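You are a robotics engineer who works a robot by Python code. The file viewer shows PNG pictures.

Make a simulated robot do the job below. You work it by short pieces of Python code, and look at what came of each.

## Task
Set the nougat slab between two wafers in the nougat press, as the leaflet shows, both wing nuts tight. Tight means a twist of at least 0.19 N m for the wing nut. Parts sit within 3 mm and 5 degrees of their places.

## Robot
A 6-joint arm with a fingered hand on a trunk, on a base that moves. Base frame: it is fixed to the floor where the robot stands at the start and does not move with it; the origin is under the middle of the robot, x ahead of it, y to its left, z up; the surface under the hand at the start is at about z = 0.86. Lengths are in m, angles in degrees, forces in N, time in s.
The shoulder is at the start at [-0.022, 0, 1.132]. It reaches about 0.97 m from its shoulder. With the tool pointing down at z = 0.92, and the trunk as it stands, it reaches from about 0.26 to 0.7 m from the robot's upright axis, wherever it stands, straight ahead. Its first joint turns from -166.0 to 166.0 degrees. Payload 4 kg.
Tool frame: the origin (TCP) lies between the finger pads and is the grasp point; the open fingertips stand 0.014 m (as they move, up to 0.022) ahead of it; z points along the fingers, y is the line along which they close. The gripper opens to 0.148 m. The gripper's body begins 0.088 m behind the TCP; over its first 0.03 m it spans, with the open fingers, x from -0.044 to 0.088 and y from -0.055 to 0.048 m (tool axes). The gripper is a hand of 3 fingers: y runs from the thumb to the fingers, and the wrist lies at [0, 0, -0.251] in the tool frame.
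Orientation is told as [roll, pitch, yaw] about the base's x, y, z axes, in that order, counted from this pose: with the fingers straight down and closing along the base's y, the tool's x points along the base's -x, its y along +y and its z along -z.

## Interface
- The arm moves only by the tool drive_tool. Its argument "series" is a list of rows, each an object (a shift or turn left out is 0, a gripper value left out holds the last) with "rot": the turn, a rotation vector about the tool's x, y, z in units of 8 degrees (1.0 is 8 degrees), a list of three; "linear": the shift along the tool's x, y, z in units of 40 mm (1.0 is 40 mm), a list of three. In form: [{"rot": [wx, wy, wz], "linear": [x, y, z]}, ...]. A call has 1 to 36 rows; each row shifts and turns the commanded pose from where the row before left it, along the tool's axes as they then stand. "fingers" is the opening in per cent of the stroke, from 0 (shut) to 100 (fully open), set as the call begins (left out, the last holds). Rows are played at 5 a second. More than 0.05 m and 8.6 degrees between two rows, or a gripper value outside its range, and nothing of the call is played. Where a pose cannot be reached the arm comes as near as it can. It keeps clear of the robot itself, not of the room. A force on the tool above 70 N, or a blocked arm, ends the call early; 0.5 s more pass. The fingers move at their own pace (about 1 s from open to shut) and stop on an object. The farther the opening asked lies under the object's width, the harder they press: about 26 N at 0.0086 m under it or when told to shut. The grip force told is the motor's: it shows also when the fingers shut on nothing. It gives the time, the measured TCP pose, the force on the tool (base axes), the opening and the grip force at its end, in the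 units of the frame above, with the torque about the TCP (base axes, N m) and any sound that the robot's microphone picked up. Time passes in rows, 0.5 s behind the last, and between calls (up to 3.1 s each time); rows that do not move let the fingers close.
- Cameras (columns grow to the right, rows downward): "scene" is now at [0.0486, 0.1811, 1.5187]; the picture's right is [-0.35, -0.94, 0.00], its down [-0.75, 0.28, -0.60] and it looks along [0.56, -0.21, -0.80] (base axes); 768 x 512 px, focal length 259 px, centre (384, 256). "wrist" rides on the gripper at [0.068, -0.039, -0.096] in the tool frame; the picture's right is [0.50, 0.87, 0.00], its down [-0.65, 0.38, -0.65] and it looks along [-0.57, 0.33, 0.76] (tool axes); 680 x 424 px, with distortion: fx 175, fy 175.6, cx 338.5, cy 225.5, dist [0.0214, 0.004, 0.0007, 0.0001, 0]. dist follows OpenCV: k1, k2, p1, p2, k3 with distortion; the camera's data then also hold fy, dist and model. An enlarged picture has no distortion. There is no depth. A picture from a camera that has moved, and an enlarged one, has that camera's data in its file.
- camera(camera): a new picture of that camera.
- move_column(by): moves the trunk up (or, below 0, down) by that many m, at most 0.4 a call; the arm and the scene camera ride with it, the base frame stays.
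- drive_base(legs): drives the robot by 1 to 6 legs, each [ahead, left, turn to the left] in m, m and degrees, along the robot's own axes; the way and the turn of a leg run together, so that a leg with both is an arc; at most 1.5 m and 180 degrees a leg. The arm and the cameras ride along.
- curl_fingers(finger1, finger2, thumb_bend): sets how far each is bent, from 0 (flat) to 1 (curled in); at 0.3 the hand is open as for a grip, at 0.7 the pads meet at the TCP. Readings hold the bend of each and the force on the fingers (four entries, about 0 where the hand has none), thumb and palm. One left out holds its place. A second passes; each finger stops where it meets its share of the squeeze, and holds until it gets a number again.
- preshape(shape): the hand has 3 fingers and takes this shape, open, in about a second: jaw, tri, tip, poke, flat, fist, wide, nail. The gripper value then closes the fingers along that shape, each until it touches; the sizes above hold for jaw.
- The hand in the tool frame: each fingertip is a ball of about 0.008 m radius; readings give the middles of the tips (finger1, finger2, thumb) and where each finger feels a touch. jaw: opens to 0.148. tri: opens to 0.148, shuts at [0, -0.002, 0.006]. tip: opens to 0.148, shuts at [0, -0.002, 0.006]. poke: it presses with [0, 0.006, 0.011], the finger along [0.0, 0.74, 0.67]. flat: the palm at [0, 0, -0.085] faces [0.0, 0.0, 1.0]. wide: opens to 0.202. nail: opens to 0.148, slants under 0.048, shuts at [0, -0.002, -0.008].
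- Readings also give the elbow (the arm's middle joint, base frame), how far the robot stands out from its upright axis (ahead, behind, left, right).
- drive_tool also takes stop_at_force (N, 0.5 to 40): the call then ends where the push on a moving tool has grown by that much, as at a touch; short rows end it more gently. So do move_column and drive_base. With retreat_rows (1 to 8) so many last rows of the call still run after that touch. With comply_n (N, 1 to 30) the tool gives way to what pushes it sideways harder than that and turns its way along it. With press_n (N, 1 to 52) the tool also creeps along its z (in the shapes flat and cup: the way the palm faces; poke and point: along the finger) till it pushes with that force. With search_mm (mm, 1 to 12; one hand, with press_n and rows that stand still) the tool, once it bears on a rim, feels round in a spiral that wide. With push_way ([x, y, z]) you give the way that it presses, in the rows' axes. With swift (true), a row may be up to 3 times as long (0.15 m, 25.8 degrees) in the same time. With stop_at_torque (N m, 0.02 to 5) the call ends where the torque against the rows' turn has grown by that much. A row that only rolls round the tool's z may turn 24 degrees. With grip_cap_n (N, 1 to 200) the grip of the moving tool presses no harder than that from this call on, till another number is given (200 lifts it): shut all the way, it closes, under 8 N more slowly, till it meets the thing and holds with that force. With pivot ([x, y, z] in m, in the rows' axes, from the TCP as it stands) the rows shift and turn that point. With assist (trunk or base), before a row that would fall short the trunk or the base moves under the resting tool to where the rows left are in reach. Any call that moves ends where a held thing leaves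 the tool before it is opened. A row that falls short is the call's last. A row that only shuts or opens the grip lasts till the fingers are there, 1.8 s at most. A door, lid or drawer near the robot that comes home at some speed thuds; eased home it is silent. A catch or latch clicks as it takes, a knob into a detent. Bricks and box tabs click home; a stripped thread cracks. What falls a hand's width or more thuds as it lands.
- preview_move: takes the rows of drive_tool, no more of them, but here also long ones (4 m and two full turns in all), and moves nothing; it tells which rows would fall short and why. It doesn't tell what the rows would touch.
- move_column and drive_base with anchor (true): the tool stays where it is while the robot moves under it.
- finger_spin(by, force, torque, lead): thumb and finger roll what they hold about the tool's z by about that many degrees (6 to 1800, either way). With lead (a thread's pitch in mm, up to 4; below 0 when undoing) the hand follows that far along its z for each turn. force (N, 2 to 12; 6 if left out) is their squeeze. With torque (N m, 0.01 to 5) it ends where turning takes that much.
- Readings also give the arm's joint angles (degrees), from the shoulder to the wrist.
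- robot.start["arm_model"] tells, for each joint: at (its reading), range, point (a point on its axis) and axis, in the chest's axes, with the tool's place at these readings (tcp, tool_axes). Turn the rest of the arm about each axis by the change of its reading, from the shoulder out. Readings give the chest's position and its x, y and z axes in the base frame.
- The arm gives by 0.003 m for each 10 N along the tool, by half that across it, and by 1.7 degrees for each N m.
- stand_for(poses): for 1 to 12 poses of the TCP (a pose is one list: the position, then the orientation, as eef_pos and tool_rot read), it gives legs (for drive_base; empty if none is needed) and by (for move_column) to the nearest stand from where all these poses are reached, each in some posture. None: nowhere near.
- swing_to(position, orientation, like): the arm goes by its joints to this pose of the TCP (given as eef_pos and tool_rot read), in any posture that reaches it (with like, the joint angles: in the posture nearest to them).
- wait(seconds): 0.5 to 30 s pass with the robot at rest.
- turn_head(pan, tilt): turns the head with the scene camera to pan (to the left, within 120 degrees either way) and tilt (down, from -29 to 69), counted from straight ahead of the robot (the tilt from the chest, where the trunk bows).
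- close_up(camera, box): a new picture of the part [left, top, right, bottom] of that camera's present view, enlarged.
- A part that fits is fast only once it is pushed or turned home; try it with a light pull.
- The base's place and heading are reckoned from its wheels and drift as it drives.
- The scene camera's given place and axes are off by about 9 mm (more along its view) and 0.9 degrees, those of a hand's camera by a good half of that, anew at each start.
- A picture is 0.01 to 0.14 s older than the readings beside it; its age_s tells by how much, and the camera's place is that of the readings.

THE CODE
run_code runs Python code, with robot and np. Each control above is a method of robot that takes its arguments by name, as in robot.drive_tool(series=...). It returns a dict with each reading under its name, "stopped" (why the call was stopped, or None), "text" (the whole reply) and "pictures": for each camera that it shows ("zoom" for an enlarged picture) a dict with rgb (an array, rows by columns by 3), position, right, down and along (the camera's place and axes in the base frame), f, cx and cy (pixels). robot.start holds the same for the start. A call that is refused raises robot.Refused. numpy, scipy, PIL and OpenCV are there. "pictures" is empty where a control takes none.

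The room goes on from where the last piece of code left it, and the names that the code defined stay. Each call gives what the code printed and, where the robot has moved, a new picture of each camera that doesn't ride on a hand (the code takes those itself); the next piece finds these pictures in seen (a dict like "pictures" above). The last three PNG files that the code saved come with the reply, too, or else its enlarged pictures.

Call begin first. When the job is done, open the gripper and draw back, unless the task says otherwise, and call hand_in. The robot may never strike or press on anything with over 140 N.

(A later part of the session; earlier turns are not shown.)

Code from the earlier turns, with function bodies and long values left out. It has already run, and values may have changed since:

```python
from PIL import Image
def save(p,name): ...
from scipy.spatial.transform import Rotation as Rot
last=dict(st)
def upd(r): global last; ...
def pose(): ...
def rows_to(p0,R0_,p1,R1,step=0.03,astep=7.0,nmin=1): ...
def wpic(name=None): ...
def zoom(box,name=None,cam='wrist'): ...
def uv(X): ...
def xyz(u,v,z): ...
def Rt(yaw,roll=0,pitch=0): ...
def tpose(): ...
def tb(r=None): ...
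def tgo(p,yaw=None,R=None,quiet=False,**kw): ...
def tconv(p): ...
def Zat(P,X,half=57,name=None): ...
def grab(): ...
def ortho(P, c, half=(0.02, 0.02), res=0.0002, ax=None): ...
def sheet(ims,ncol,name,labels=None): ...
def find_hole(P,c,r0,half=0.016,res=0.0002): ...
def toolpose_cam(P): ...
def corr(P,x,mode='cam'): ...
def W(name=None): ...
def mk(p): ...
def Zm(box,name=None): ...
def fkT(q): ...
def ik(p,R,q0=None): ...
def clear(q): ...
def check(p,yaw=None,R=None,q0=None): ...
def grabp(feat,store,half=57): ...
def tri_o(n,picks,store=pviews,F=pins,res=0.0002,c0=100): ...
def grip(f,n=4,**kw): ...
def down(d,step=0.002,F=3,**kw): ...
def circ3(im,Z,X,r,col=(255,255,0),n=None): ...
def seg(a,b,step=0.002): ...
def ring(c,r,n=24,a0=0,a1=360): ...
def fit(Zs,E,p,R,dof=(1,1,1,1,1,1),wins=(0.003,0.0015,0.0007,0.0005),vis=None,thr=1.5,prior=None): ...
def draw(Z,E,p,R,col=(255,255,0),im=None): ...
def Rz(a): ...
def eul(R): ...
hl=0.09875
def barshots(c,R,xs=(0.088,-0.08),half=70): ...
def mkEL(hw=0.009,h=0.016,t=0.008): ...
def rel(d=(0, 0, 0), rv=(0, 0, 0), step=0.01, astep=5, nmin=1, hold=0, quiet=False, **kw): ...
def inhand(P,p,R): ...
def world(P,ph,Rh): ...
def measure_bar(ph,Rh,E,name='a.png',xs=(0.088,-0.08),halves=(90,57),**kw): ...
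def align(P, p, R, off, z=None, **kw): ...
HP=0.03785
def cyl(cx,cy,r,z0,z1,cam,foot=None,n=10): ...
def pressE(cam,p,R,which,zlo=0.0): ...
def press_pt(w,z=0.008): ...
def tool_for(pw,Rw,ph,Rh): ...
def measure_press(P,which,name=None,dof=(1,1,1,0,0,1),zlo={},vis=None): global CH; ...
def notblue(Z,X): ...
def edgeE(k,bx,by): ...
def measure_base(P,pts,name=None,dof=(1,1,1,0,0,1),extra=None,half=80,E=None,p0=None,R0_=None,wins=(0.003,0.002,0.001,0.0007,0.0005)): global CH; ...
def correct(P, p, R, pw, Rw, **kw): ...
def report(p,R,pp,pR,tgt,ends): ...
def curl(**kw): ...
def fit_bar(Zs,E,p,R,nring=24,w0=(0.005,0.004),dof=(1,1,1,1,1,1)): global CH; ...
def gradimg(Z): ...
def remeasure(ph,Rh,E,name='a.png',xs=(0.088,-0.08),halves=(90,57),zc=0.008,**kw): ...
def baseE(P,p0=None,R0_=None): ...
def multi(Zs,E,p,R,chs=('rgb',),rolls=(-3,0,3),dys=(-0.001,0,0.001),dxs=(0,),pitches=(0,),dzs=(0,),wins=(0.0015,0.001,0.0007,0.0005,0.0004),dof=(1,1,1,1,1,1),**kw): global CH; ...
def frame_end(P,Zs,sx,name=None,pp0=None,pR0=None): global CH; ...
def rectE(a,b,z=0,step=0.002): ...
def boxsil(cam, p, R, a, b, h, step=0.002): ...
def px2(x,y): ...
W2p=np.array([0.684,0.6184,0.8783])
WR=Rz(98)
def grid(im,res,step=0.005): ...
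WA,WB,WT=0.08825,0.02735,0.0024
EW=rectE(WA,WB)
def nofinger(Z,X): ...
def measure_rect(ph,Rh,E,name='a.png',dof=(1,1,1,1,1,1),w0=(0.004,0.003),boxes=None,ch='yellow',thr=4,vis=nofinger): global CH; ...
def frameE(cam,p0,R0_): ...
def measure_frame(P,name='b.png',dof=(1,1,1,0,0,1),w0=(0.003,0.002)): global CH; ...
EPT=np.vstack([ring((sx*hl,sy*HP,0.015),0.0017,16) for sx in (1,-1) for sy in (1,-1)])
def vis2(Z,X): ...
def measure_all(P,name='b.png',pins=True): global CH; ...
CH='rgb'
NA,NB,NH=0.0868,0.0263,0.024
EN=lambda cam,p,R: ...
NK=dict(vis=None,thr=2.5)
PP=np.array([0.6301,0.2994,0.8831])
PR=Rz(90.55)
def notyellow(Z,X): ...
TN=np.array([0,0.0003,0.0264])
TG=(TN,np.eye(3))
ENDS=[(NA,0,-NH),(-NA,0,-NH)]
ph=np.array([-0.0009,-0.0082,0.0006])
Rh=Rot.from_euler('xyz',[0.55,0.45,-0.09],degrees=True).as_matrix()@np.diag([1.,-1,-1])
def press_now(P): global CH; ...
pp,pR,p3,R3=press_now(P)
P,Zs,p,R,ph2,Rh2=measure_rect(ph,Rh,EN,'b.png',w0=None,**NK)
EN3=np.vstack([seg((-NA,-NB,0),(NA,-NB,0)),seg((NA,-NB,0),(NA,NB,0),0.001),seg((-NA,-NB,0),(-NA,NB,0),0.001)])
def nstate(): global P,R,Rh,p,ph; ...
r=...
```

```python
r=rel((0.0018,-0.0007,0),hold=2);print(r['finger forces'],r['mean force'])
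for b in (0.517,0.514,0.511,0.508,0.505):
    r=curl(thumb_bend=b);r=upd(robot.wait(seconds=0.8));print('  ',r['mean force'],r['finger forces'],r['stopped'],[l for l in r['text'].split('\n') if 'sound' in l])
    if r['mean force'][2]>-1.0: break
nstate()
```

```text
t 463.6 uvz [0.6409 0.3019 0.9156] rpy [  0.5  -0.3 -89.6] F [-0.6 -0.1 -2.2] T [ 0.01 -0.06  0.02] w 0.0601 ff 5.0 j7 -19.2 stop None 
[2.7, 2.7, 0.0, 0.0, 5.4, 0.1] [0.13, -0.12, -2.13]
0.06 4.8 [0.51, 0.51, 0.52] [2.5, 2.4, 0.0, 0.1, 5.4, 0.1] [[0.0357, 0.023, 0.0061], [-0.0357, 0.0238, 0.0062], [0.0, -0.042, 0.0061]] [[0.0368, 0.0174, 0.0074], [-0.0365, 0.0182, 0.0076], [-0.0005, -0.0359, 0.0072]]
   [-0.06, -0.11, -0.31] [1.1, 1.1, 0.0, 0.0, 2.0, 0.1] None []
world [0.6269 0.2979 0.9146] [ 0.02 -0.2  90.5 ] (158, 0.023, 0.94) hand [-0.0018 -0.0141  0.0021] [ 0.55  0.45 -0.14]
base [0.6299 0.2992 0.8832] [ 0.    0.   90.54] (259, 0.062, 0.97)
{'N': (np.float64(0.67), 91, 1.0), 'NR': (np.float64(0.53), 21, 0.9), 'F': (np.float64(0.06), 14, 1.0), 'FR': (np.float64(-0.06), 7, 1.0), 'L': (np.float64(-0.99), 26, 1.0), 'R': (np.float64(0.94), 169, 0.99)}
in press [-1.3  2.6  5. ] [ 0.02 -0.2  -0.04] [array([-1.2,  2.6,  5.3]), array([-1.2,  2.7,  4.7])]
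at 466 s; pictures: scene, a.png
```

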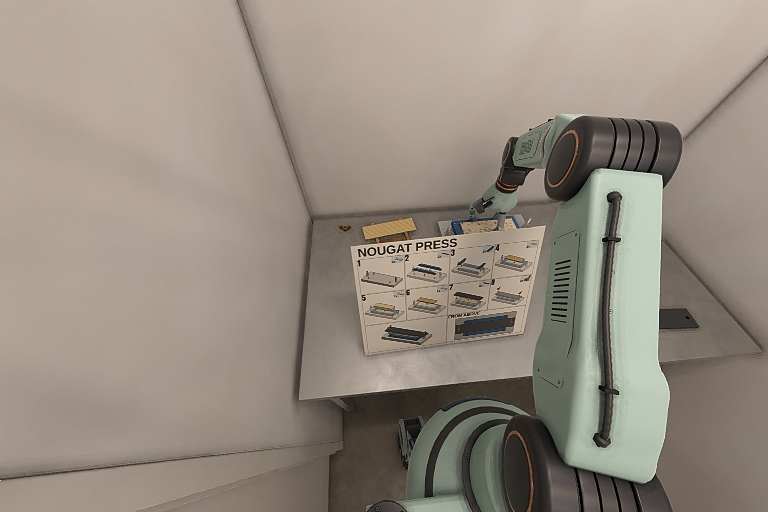

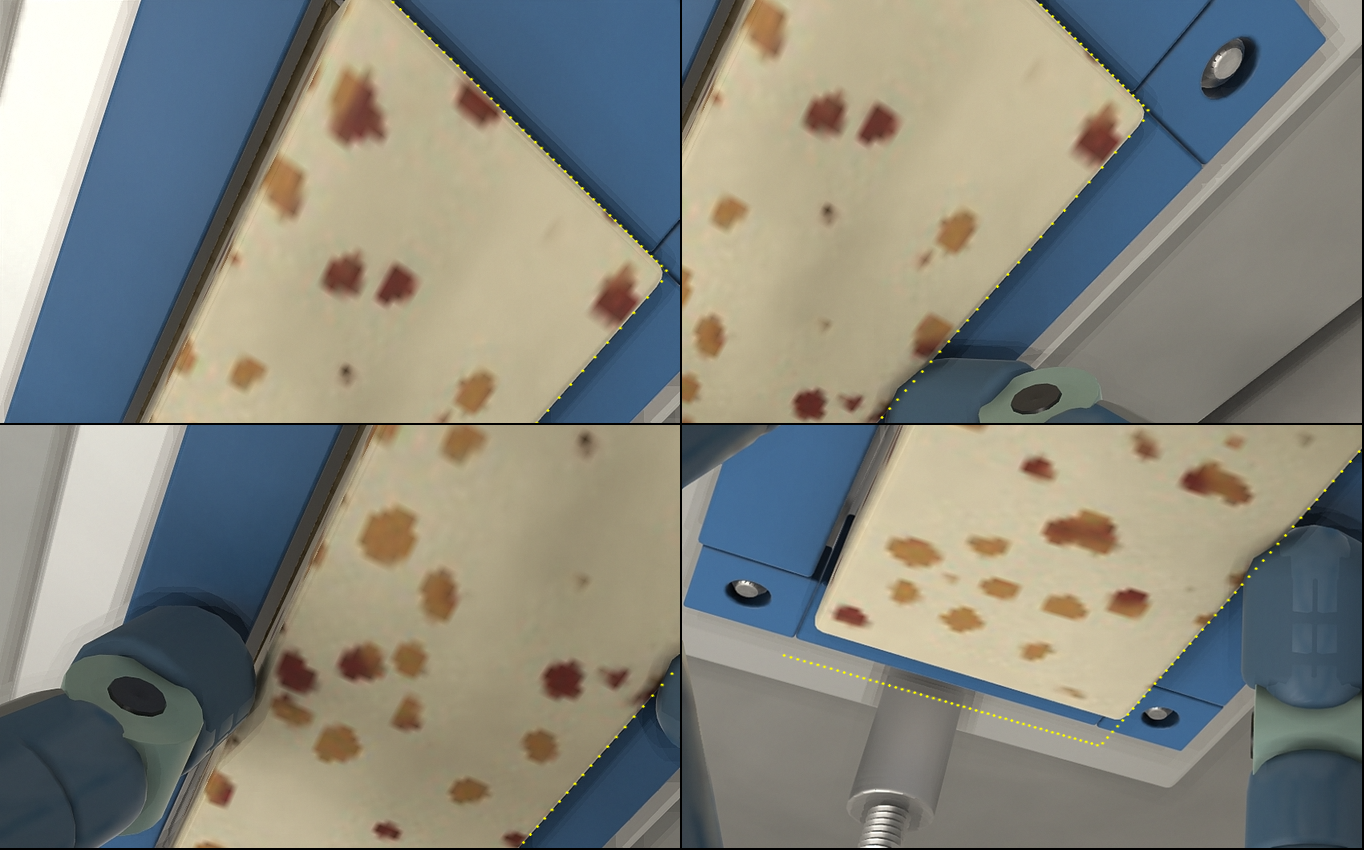

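```python
pp,pR=measure_all(P,None)
ph,Rh=inhand(P,pp+pR@TN,pR)
P,Zs,p,R,ph,Rh=measure_rect(ph,Rh,EN3,'a.png',w0=(0.003,),dof=(1,1,1,0,0,1),**NK);report(p,R,pp,pR,TG,ENDS)
```

```text
base [0.6299 0.2992 0.8832] [ 0.    0.   90.54] (256, 0.062, 0.98)
{'N': (np.float64(0.67), 91, 1.0), 'NR': (np.float64(0.53), 21, 0.9), 'F': (np.float64(0.07), 14, 1.0), 'FR': (np.float64(-0.06), 7, 1.0), 'L': (np.float64(-0.98), 26, 1.0), 'R': (np.float64(0.95), 169, 0.99)}
world [0.63   0.2991 0.9094] [ 0.    0.   90.39] (207, 0.018, 0.97) hand [-0.0006 -0.0111  0.0074] [ 0.53  0.25 -0.02]
in press [-0.1 -0.4 -0.2] [-0.    0.   -0.15] [array([-0.1, -0.6, -0.2]), array([-0.1, -0.2, -0.2])]
at 466 s; pictures: a.png
```

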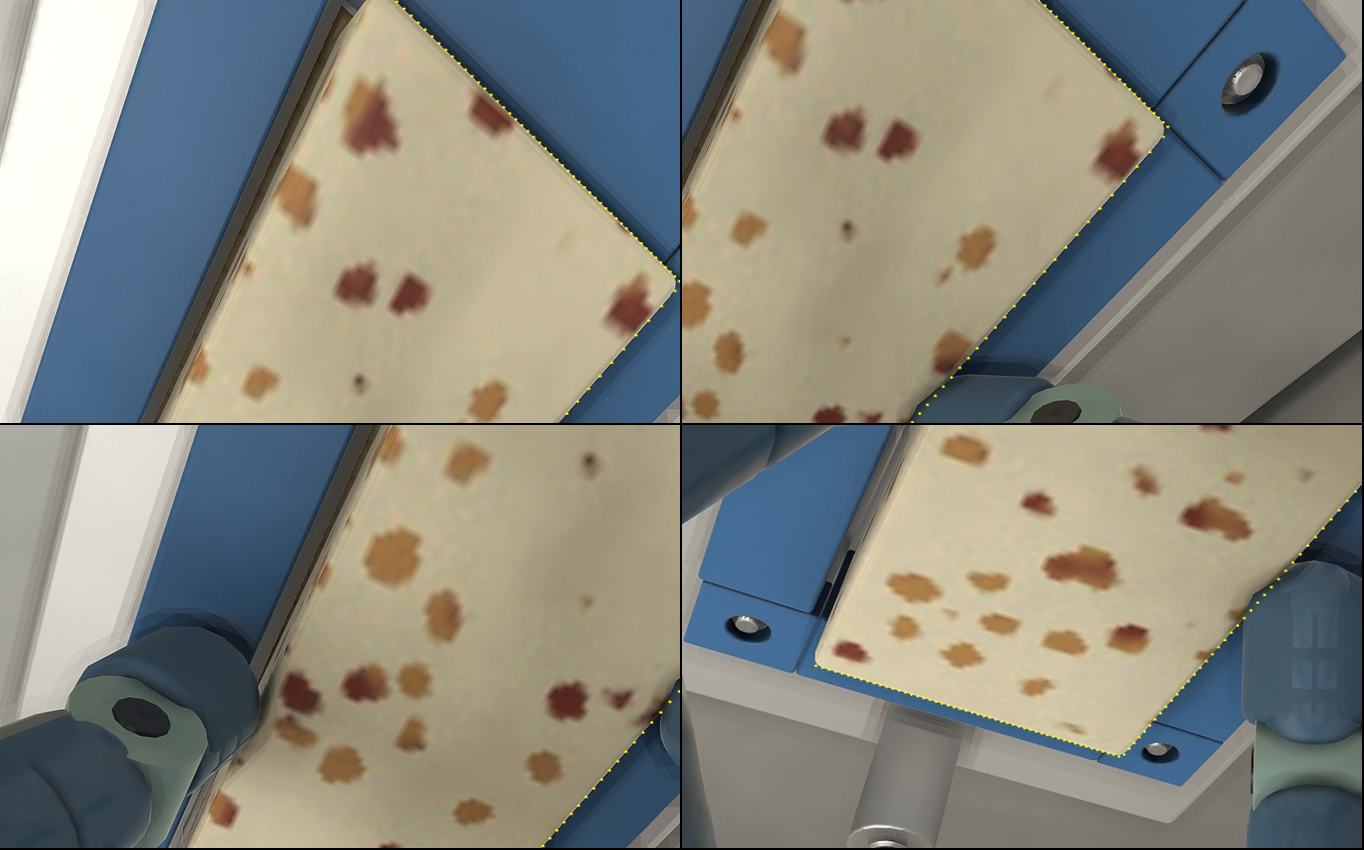

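```python
curl(finger1=0.495,finger2=0.495,thumb_bend=0.48)
r=rel((0,0,0.012),step=0.004)
tgo([0.64,0.30,0.975],yaw=-89.5,step=0.015)
P=W();pp,pR=measure_all(P,None);ph,Rh=inhand(P,pp+pR@TN,pR)
P,Zs,p,R,ph,Rh=measure_rect(ph,Rh,EN3,None,w0=(0.003,),dof=(1,1,1,0,0,1),**NK);report(p,R,pp,pR,TG,ENDS)
tgo([0.66,0.62,0.97],yaw=-82,step=0.02)
grip(35,5,grip_cap_n=8);curl(thumb_bend=0.41);curl(thumb_bend=0.41)
P=W('a.png')
Image.fromarray(grid(ortho(P,[0.72,0.62,0.861],(0.16,0.09),0.0004)[0],0.0004,0.01)).save('b.png')
tp=W2p+Rt(-82)@np.array([0,0.022,0]);check([tp[0],tp[1],0.882],-82)
```

```text
0.0691 0.2 [0.49, 0.49, 0.48] [0.0, 0.1, 0.1, 0.0, 0.0, 0.0] [[0.04, 0.024, 0.0061], [-0.0413, 0.0246, 0.0061], [-0.0002, -0.0489, 0.0061]] None
t 468.0 uvz [0.6399 0.3001 0.9286] rpy [  0.4  -0.3 -89.6] F [0.2 0.5 0.4] T [ 0.02 -0.    0.01] w 0.0688 ff 0.0 j7 -19.3 stop None 
t 469.3 uvz [0.6413 0.301  0.9728] rpy [  0.5  -0.3 -89.6] F [-0.5 -0.   0. ] T [-0.01  0.    0.01] w 0.0688 ff 0.0 j7 -19.2 stop None 
base [0.6303 0.3001 0.8847] [ 0.   0.  90.5] (363, 0.059, 0.94)
{'N': (np.float64(0.75), 116, 1.0), 'NR': (np.float64(0.63), 11, 0.45), 'F': (np.float64(0.19), 32, 1.0), 'FR': (np.float64(0.06), 35, 1.0), 'L': (np.float64(-1.18), 77, 1.0), 'R': (np.float64(0.95), 180, 1.0)}
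world [0.6305 0.3    0.9108] [ 0.    0.   90.39] (276, 0.032, 0.98) hand [-0.0003 -0.011   0.0635] [ 0.57  0.27 -0.06]
in press [-0.2 -0.5 -0.4] [-0.    0.   -0.11] [array([-0.2, -0.7, -0.4]), array([-0.2, -0.3, -0.4])]
t 473.0 uvz [0.6576 0.6192 0.9711] rpy [  0.    0.2 -82. ] F [ 0.6 -0.5  0.2] T [ 0.02  0.03 -0.02] w 0.0688 ff 0.1 j7 3.7 stop None 
0.0684 0.2 [0.56, 0.56, 0.42] [0.0, 0.0, 0.0, 0.0, 0.0, 0.1] [[0.0287, 0.0171, 0.0059], [-0.029, 0.0167, 0.006], [-0.0002, -0.0607, 0.0057]] None
0.0701 0.0 [0.56, 0.56, 0.42] [0.0, 0.0, 0.0, 0.0, 0.0, 0.0] [[0.0287, 0.0171, 0.0059], [-0.029, 0.0167, 0.006], [0.0, -0.0626, 0.006]] None
[np.float64(0.7057858975123146), np.float64(0.6214618082211214), 0.882] -82 q [-12.  63.   0.  53.  -1.  59.   3.] err 0.0 {'upper': 0.071, 'fore': 0.057, 'wrist': 0.212, 'cam': 0.225, 'fing': 0.244}
at 477 s; pictures: scene, a.png, b.png
```

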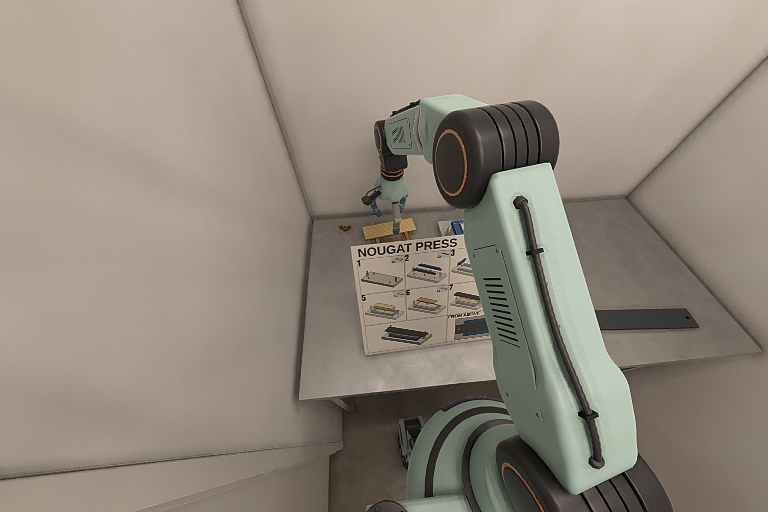

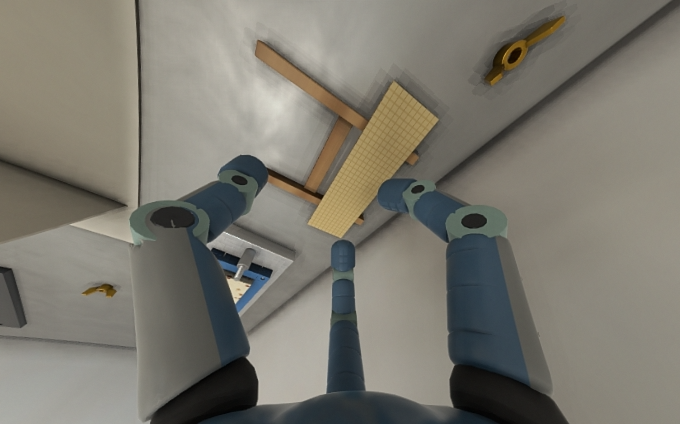

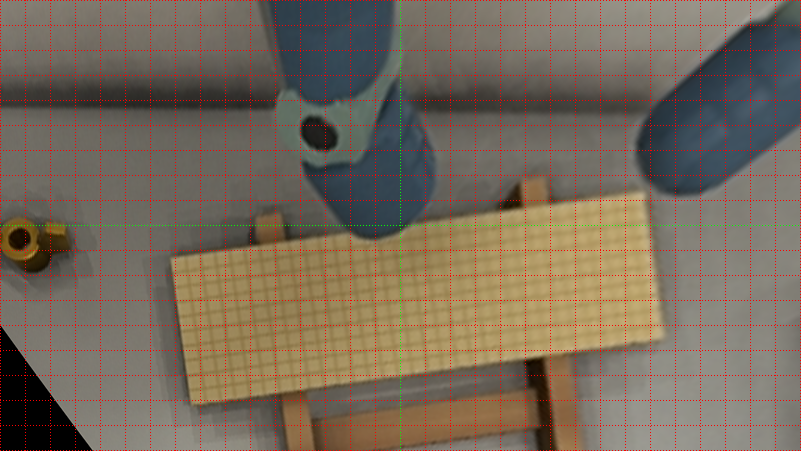

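```python
tgo([tp[0]-0.01,tp[1],0.94],yaw=-82,step=0.01)
tgo([tp[0],tp[1],0.902],yaw=-82,step=0.005,stop_at_force=3,grip_cap_n=3);upd(robot.wait(seconds=0.5))
P=W();ph,Rh=inhand(P,W2p,WR)
P,Zs,p,R,ph,Rh=measure_rect(ph,Rh,EW,None)
align(P,p,R,(-0.0005,-0.0215),z=P['cp'][2]-0.008,step=0.004,hold=1)
P=W();ph,Rh=inhand(P,p,R)
P,Zs,p,R,ph,Rh=measure_rect(ph,Rh,EW,'a.png');save(P,'b.png');print(last['fingertips'])
```

```text
t 478.2 uvz [0.696  0.6233 0.94  ] rpy [ -0.2  -0.1 -81.9] F [ 0.3 -0.6 -0.6] T [-0.   -0.04 -0.03] w 0.0701 ff 0.0 j7 3.4 stop None 
t 480.3 uvz [0.7036 0.6202 0.9033] rpy [ -0.1  -0.1 -81.9] F [-0.1 -0.9  0.1] T [ 0.   -0.01  0.  ] w 0.0701 ff 0.3 j7 3.1 stop None 
world [0.685  0.617  0.8772] [-0.1  -0.14 97.97] (338, 0.018, 1.0) hand [ 0.001  -0.0197  0.027 ] [-0.19  0.2   0.06]
t 481.7 uvz [0.707  0.6223 0.8939] rpy [ -0.1  -0.1 -81.9] F [0.3 0.7 0. ] T [-0.01 -0.03  0.01] w 0.0701 ff 0.0 j7 3.2 stop None 
world [0.6856 0.6188 0.8767] [-0.13 -0.19 98.19] (313, 0.033, 1.0) hand [-0.0001 -0.022   0.0188] [-0.19  0.23  0.05]
[[0.0287, 0.0171, 0.0059], [-0.029, 0.0167, 0.006], [0.0, -0.0626, 0.006]]
at 482 s; pictures: scene, a.png, b.png
```

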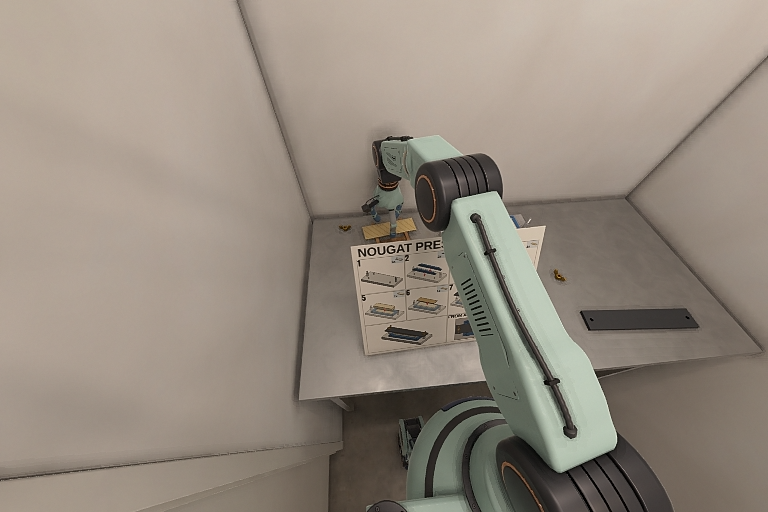

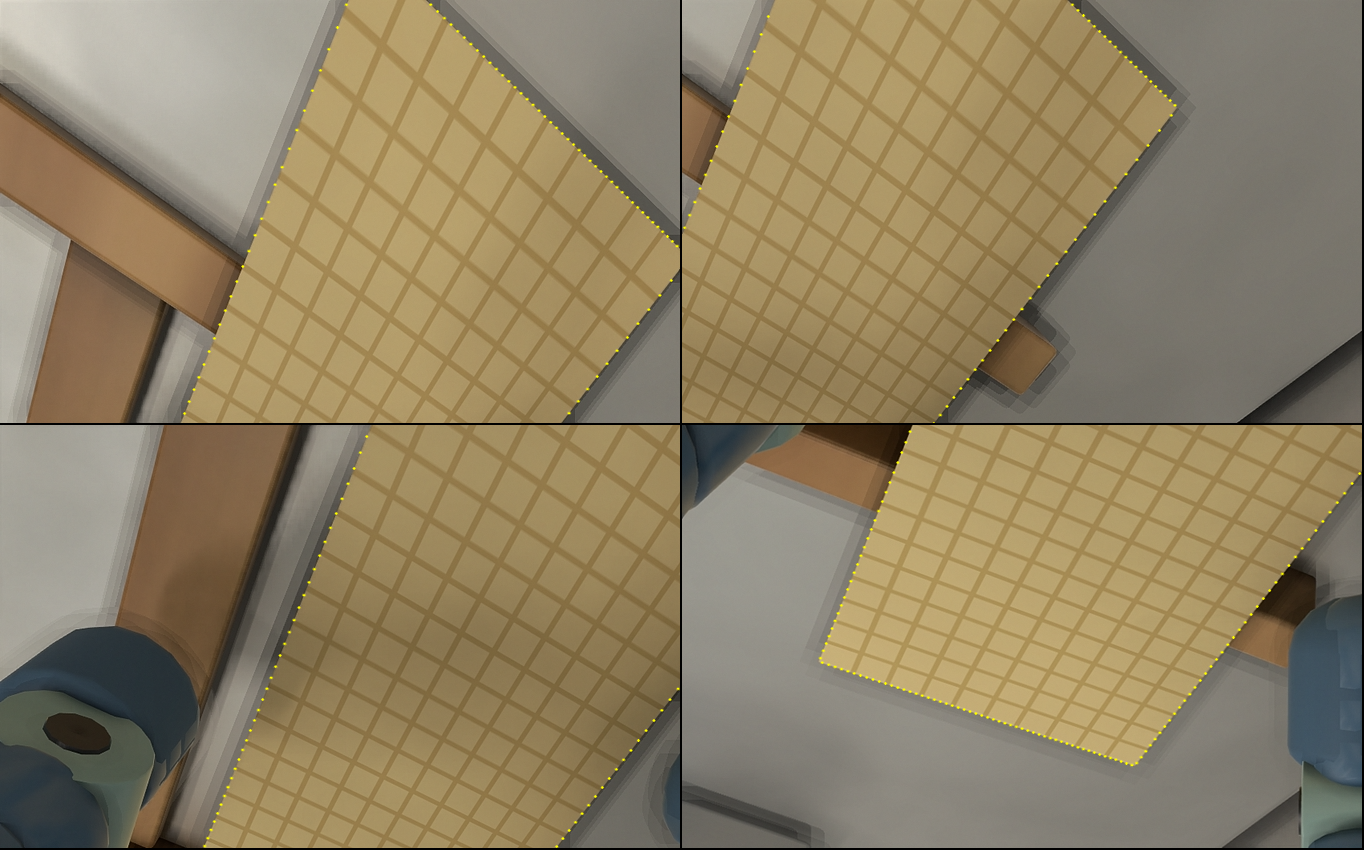

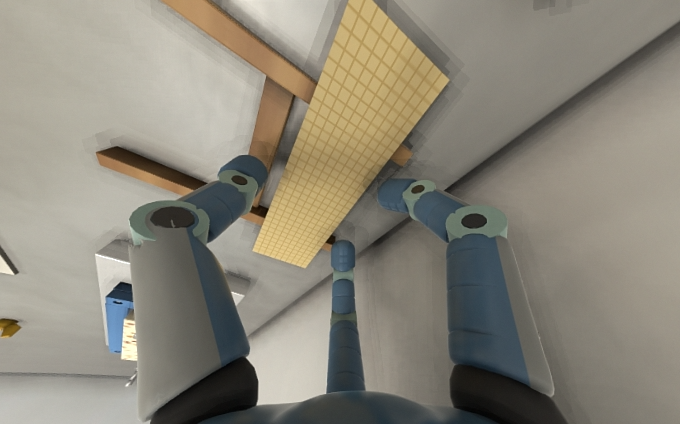

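```python
curl(thumb_bend=0.435)
r=rel((0,0,-0.0128),step=0.0013,stop_at_force=2.5);print(last['finger forces'],last['fingertips'])
P=W();ph,Rh=inhand(P,p,R)
P,Zs,p,R,ph,Rh=measure_rect(ph,Rh,EW,None)
align(P,p,R,(-0.0003,-0.0188),z=P['cp'][2]-(ph[2]-0.0056),step=0.0015,hold=2);print(last['finger forces'])
P=W();ph,Rh=inhand(P,p,R)
P,Zs,p,R,ph,Rh=measure_rect(ph,Rh,EW,'a.png')
```

```text
0.0658 0.1 [0.56, 0.56, 0.44] [0.0, 0.1, 0.0, 0.1, 0.0, 0.0] [[0.0287, 0.0171, 0.0059], [-0.029, 0.0167, 0.006], [0.0, -0.058, 0.0064]] None
t 484.9 uvz [0.7063 0.6215 0.881 ] rpy [ -0.1  -0.1 -81.9] F [ 0.2  1.1 -0.3] T [ 0.   -0.03  0.02] w 0.0658 ff 0.0 j7 3.3 stop None 
[0.0, 0.0, 0.0, 0.0, 0.0, 0.0] [[0.0287, 0.0171, 0.0059], [-0.029, 0.0167, 0.006], [0.0, -0.058, 0.0064]]
world [0.685  0.617  0.8777] [-0.13 -0.06 98.08] (282, 0.019, 1.0) hand [-0.0009 -0.0218  0.0053] [-0.17  0.18  0.06]
t 486.1 uvz [0.7035 0.6213 0.8818] rpy [ -0.1  -0.1 -81.9] F [-0.2 -0.4  0.6] T [ 0.   -0.03  0.03] w 0.0658 ff 0.0 j7 3.2 stop None 
[0.0, 0.1, 0.1, 0.1, 0.1, 0.0]
world [0.6852 0.6181 0.8759] [-0.05 -0.11 98.04] (272, 0.02, 0.99) hand [ 0.0004 -0.0191  0.0056] [-0.1   0.18  0.05]
at 486 s; pictures: scene, a.png
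```

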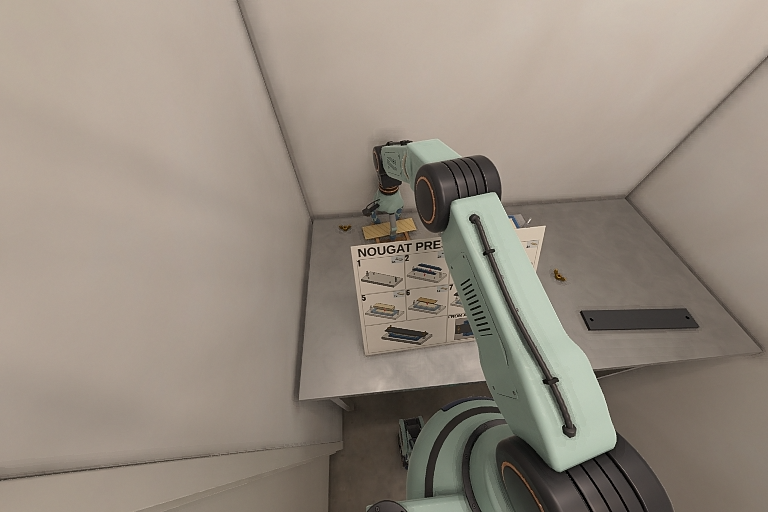

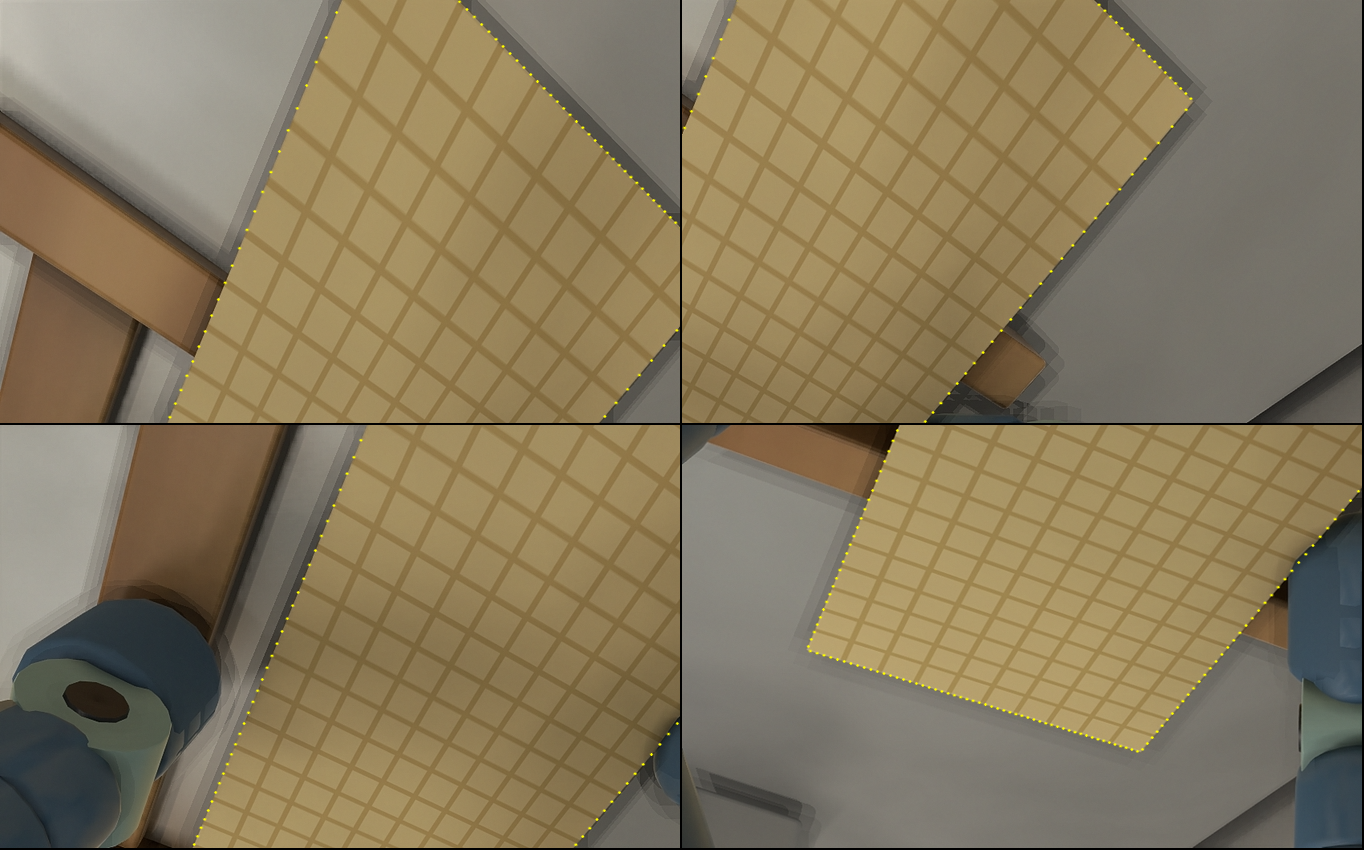

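```python
for b in (0.452,0.465,0.473,0.479):
    r=curl(thumb_bend=b)
    if r['finger forces'][4]>2.0: break
r=rel((0,0,0.012),step=0.003,hold=2);print(last['finger forces'])
P,Zs,p,R,ph,Rh=measure_rect(np.array([0.0004,-0.0165,0.0056]),Rh,EW,'a.png')
```

```text
0.0621 0.1 [0.56, 0.56, 0.45] [0.0, 0.0, 0.1, 0.0, 0.1, 0.1] [[0.0287, 0.0171, 0.0059], [-0.029, 0.0167, 0.006], [-0.0002, -0.055, 0.0058]] None
0.0611 0.1 [0.56, 0.56, 0.46] [0.1, 0.1, 0.0, 0.0, 0.3, 0.0] [[0.0287, 0.0171, 0.0059], [-0.029, 0.0167, 0.006], [-0.0001, -0.0527, 0.0062]] None
0.0594 1.6 [0.56, 0.56, 0.47] [0.7, 0.7, 0.1, 0.0, 1.6, 0.1] [[0.029, 0.0177, 0.0055], [-0.0291, 0.0174, 0.0063], [-0.0007, -0.0495, 0.0068]] [[0.0296, 0.0117, 0.007], [-0.0292, 0.0117, 0.0061], [0.0003, -0.0439, 0.0055]]
0.0603 1.3 [0.56, 0.56, 0.47] [0.6, 0.6, 0.0, 0.0, 1.1, 0.1] [[0.029, 0.0177, 0.0055], [-0.0301, 0.018, 0.0064], [0.0002, -0.0505, 0.0068]] [[0.0282, 0.0101, 0.0064], [-0.0299, 0.0109, 0.0053], [-0.0007, -0.0443, 0.0061]]
t 491.8 uvz [0.7031 0.6202 0.8943] rpy [ -0.1  -0.1 -81.9] F [-0.4  0.7 -0.3] T [-0.   -0.02  0.01] w 0.06 ff 1.3 j7 3.2 stop None 
[0.7, 0.8, 0.1, 0.0, 1.4, 0.0]
world [0.6858 0.6177 0.8882] [ 0.79  0.02 97.77] (278, 0.017, 0.98) hand [ 0.0004 -0.0168  0.0054] [0.74 0.11 0.27]
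at 492 s; pictures: scene, a.png
```

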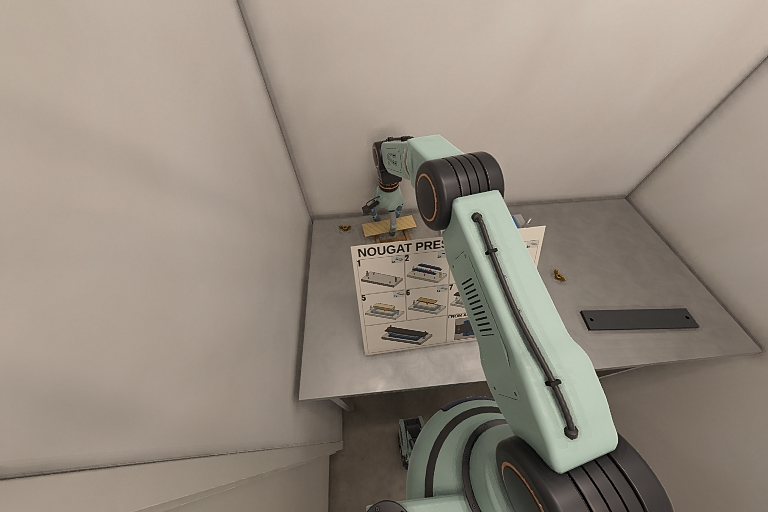

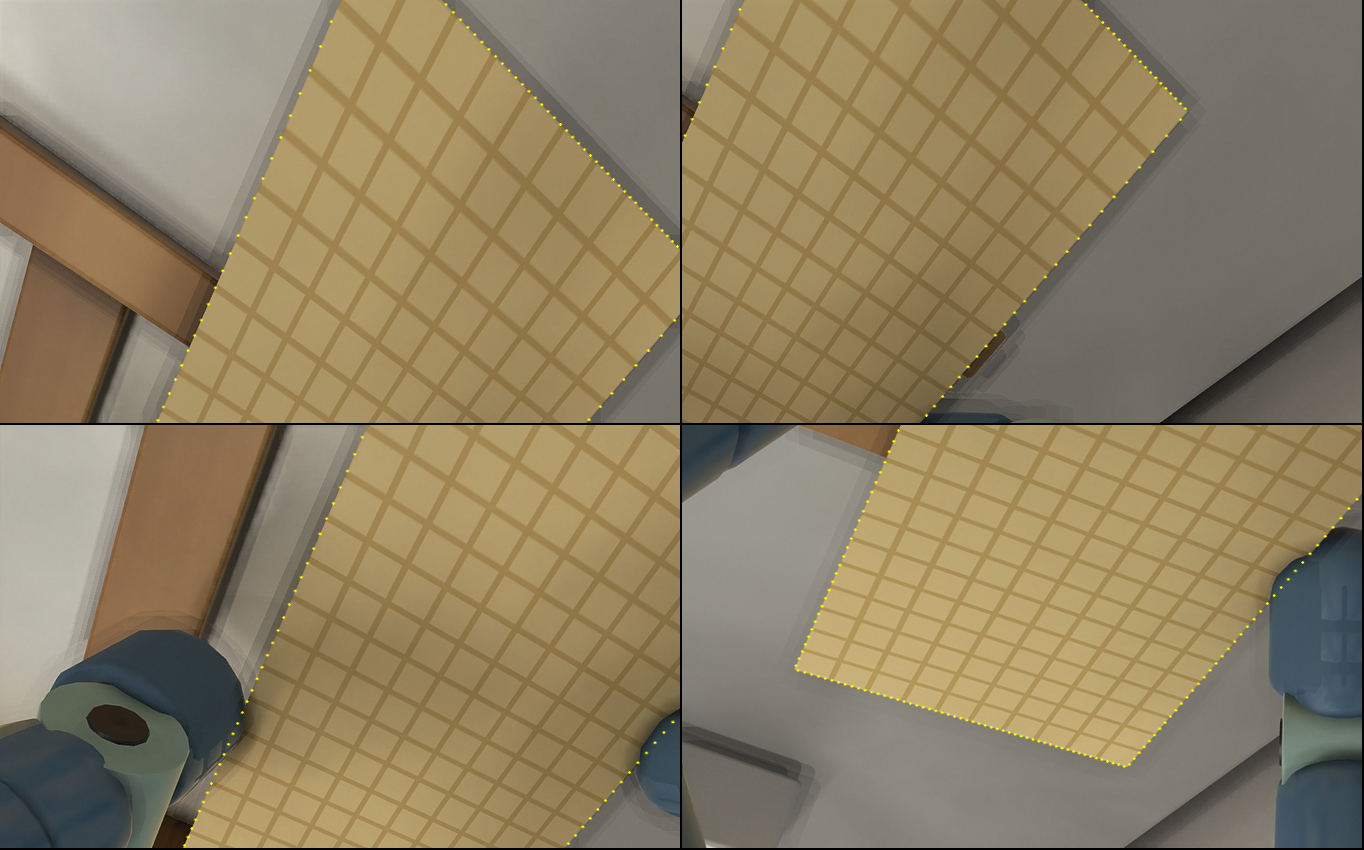

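```python
r=curl(thumb_bend=0.485)
r=rel((-0.03,0,0.03),step=0.008);print(last['finger forces'])
r=rel((-0.015,0,0.042),step=0.01,hold=1);print(last['finger forces'])
P,Zs,p,R,ph,Rh=measure_rect(ph,Rh,EW,None)
tp,tR=tool_for(PP+PR@np.array([0,0.0,0.076]),PR,ph,Rh)
tgo(tp,R=tR,step=0.012);print(last['finger forces'])
tp,tR=tool_for(PP+PR@np.array([0,-0.002,0.038]),PR,ph,Rh)
tgo(tp,R=tR,step=0.008);upd(robot.wait(seconds=0.5));print(last['finger forces'])
P,Zs,p,R,ph,Rh=measure_rect(ph,Rh,EW,'a.png',w0=(0.0015,))
pp,pR,p3,R3=press_now(P)
TW=np.array([0,0,0.0288]);TG=(TW,np.eye(3));ENDS=[(WA,0,0),(-WA,0,0)]
report(p,R,pp,pR,TG,ENDS);report(p,R,p3,R3,TG,ENDS)
```

```text
0.0594 2.1 [0.56, 0.56, 0.48] [1.1, 1.1, 0.1, 0.1, 2.1, 0.1] [[0.029, 0.0177, 0.0055], [-0.0301, 0.018, 0.0064], [-0.0011, -0.0502, 0.0067]] [[0.0291, 0.0122, 0.0067], [-0.0302, 0.0109, 0.0064], [0.0007, -0.0444, 0.0059]]
t 494.4 uvz [0.6753 0.6201 0.9242] rpy [  0.    0.  -81.9] F [-0.2  0.4 -0.2] T [0.01 0.   0.03] w 0.0594 ff 2.5 j7 3.8 stop None 
[1.2, 1.0, 0.0, 0.0, 2.2, 0.0]
t 495.9 uvz [0.6576 0.6196 0.9663] rpy [ -0.1   0.  -81.9] F [-0.2 -0.1  0.1] T [ 0.02 -0.01  0.02] w 0.0594 ff 2.2 j7 4.1 stop None 
[1.1, 1.1, 0.0, 0.1, 2.1, 0.0]
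world [0.6427 0.6171 0.9608] [-0.21 -0.   97.84] (273, 0.017, 0.99) hand [ 0.0004 -0.0163  0.0059] [-0.21  0.1   0.27]
t 501.8 uvz [0.6448 0.3009 0.964 ] rpy [ -0.2  -0.2 -89. ] F [-0.2 -0.7 -1.2] T [ 0.    0.   -0.02] w 0.0594 ff 2.5 j7 -19.5 stop None 
[1.1, 1.1, 0.0, 0.0, 2.1, 0.0]
t 503.2 uvz [0.6503 0.2993 0.9235] rpy [ -0.    0.4 -89.6] F [-0.7  0.1  1.1] T [ 0.    0.02 -0.08] w 0.0594 ff 2.5 j7 -19.5 stop None 
[1.2, 1.1, 0.0, 0.0, 2.2, 0.0]
world [0.6336 0.2994 0.9193] [-0.34 -0.56 90.06] (278, 0.019, 0.97) hand [ 0.0004 -0.0163  0.0058] [-0.24  0.14  0.27]
base [0.6303 0.3008 0.8833] [ 0.   0.  90.5] (245, 0.056, 0.93)
{'N': (np.float64(0.72), 93, 1.0), 'NR': (np.float64(0.4), 17, 0.53), 'F': (np.float64(0.15), 15, 1.0), 'FR': (np.float64(-0.06), 19, 0.89), 'L': (np.float64(-1.12), 24, 1.0), 'R': (np.float64(0.9), 33, 1.0)}
pins [0.6301 0.3004 0.8829] [ 0.    0.   90.52] (32, 0.117, 0.94)
in press [-1.4 -3.3  7.2] [-0.34 -0.56 -0.44] [array([-1.5, -4. ,  8.1]), array([-1.4, -2.6,  6.4])]
in press [-1.  -3.5  7.6] [-0.34 -0.56 -0.46] [array([-1. , -4.2,  8.5]), array([-1. , -2.8,  6.8])]
at 504 s; pictures: scene, a.png
```

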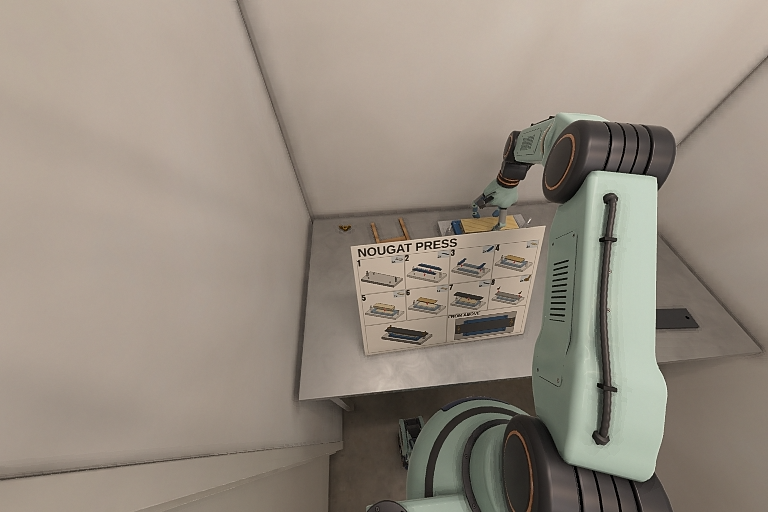

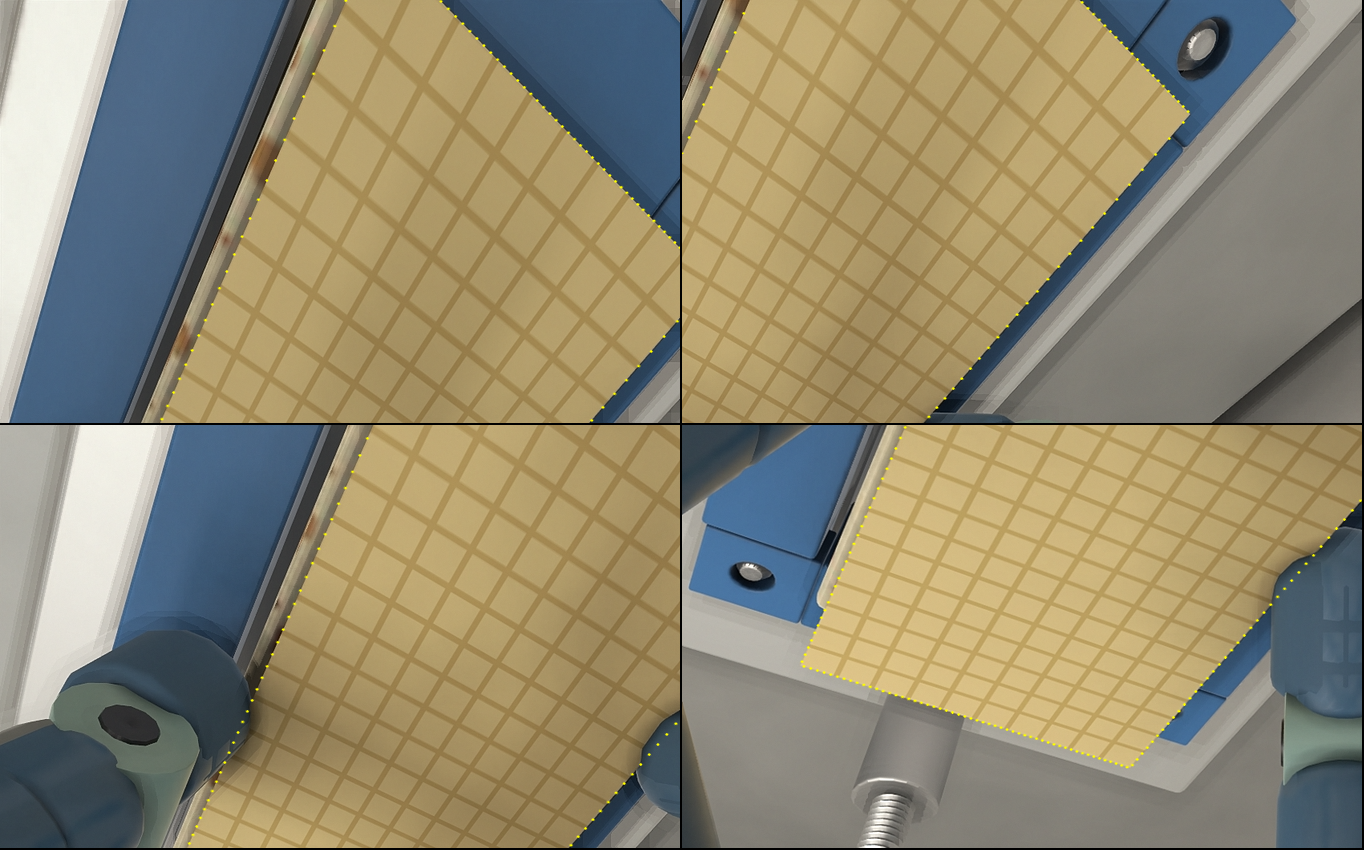

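```python
correct(P,p,R,(pp+p3)/2+pR@(TW+[0,-0.0012,0.003]),pR,step=0.003,hold=3);print(last['finger forces'])
P,Zs,p,R,ph,Rh=measure_rect(ph,Rh,EW,None,w0=(0.0015,))
pp,pR,p3,R3=press_now(P);report(p,R,pp,pR,TG,ENDS);report(p,R,p3,R3,TG,ENDS)
correct(P,p,R,(pp+p3)/2+pR@(TW+[0,-0.0012,0.001]),pR,step=0.003,hold=3);print(last['finger forces'])
P,Zs,p,R,ph,Rh=measure_rect(ph,Rh,EW,'a.png',w0=(0.0015,))
pp,pR,p3,R3=press_now(P);report(p,R,pp,pR,TG,ENDS);report(p,R,p3,R3,TG,ENDS)
```

```text
t 504.7 uvz [0.6473 0.3002 0.9218] rpy [  0.   -0.1 -89.1] F [ 0.3  0.  -0.5] T [ 0.02 -0.    0.  ] w 0.0594 ff 2.5 j7 -19.4 stop None 
[1.1, 1.1, 0.0, 0.0, 2.2, 0.1]
world [0.6315 0.3001 0.9148] [-0.23 -0.03 90.51] (274, 0.032, 0.98) hand [ 0.0004 -0.0163  0.0058] [-0.25  0.15  0.27]
base [0.6296 0.3    0.8825] [ 0.    0.   90.49] (253, 0.061, 0.94)
{'N': (np.float64(0.68), 91, 1.0), 'NR': (np.float64(0.49), 17, 0.71), 'F': (np.float64(0.14), 14, 1.0), 'FR': (np.float64(-0.11), 20, 0.85), 'L': (np.float64(-0.92), 24, 1.0), 'R': (np.float64(0.92), 35, 1.0)}
pins [0.6295 0.2997 0.8823] [ 0.    0.   90.53] (32, 0.097, 0.97)
in press [ 0.1 -1.9  3.5] [-0.23 -0.03  0.03] [array([ 0.1, -1.8,  3.5]), array([ 0.1, -1.9,  3.5])]
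in press [ 0.4 -2.1  3.7] [-0.23 -0.03 -0.01] [array([ 0.4, -2.1,  3.8]), array([ 0.4, -2. ,  3.7])]
t 505.6 uvz [0.6468 0.2997 0.918 ] rpy [ -0.4  -0.4 -89.1] F [-0.7  0.5  0.3] T [-0.03 -0.   -0.03] w 0.0597 ff 3.0 j7 -19.0 stop None 
[1.0, 1.0, 0.0, 0.0, 2.2, 0.0]
world [0.6321 0.299  0.9126] [ 0.12  0.17 90.53] (274, 0.033, 1.0) hand [ 0.0004 -0.0164  0.0058] [-0.24  0.21  0.28]
base [0.6312 0.2987 0.8831] [ 0.    0.   90.52] (251, 0.059, 0.94)
{'N': (np.float64(0.68), 92, 1.0), 'NR': (np.float64(0.53), 19, 0.79), 'F': (np.float64(0.14), 11, 1.0), 'FR': (np.float64(-0.14), 18, 0.89), 'L': (np.float64(-0.72), 26, 1.0), 'R': (np.float64(1.0), 36, 1.0)}
pins [0.631  0.2986 0.8829] [ 0.    0.   90.57] (32, 0.106, 1.0)
in press [ 0.3 -0.9  0.7] [0.12 0.17 0.01] [array([ 0.3, -0.9,  0.4]), array([ 0.3, -0.9,  1. ])]
in press [ 0.4 -1.1  0.9] [ 0.12  0.17 -0.04] [array([ 0.4, -1.1,  0.6]), array([ 0.4, -1. ,  1.1])]
at 506 s; pictures: scene, a.png
```

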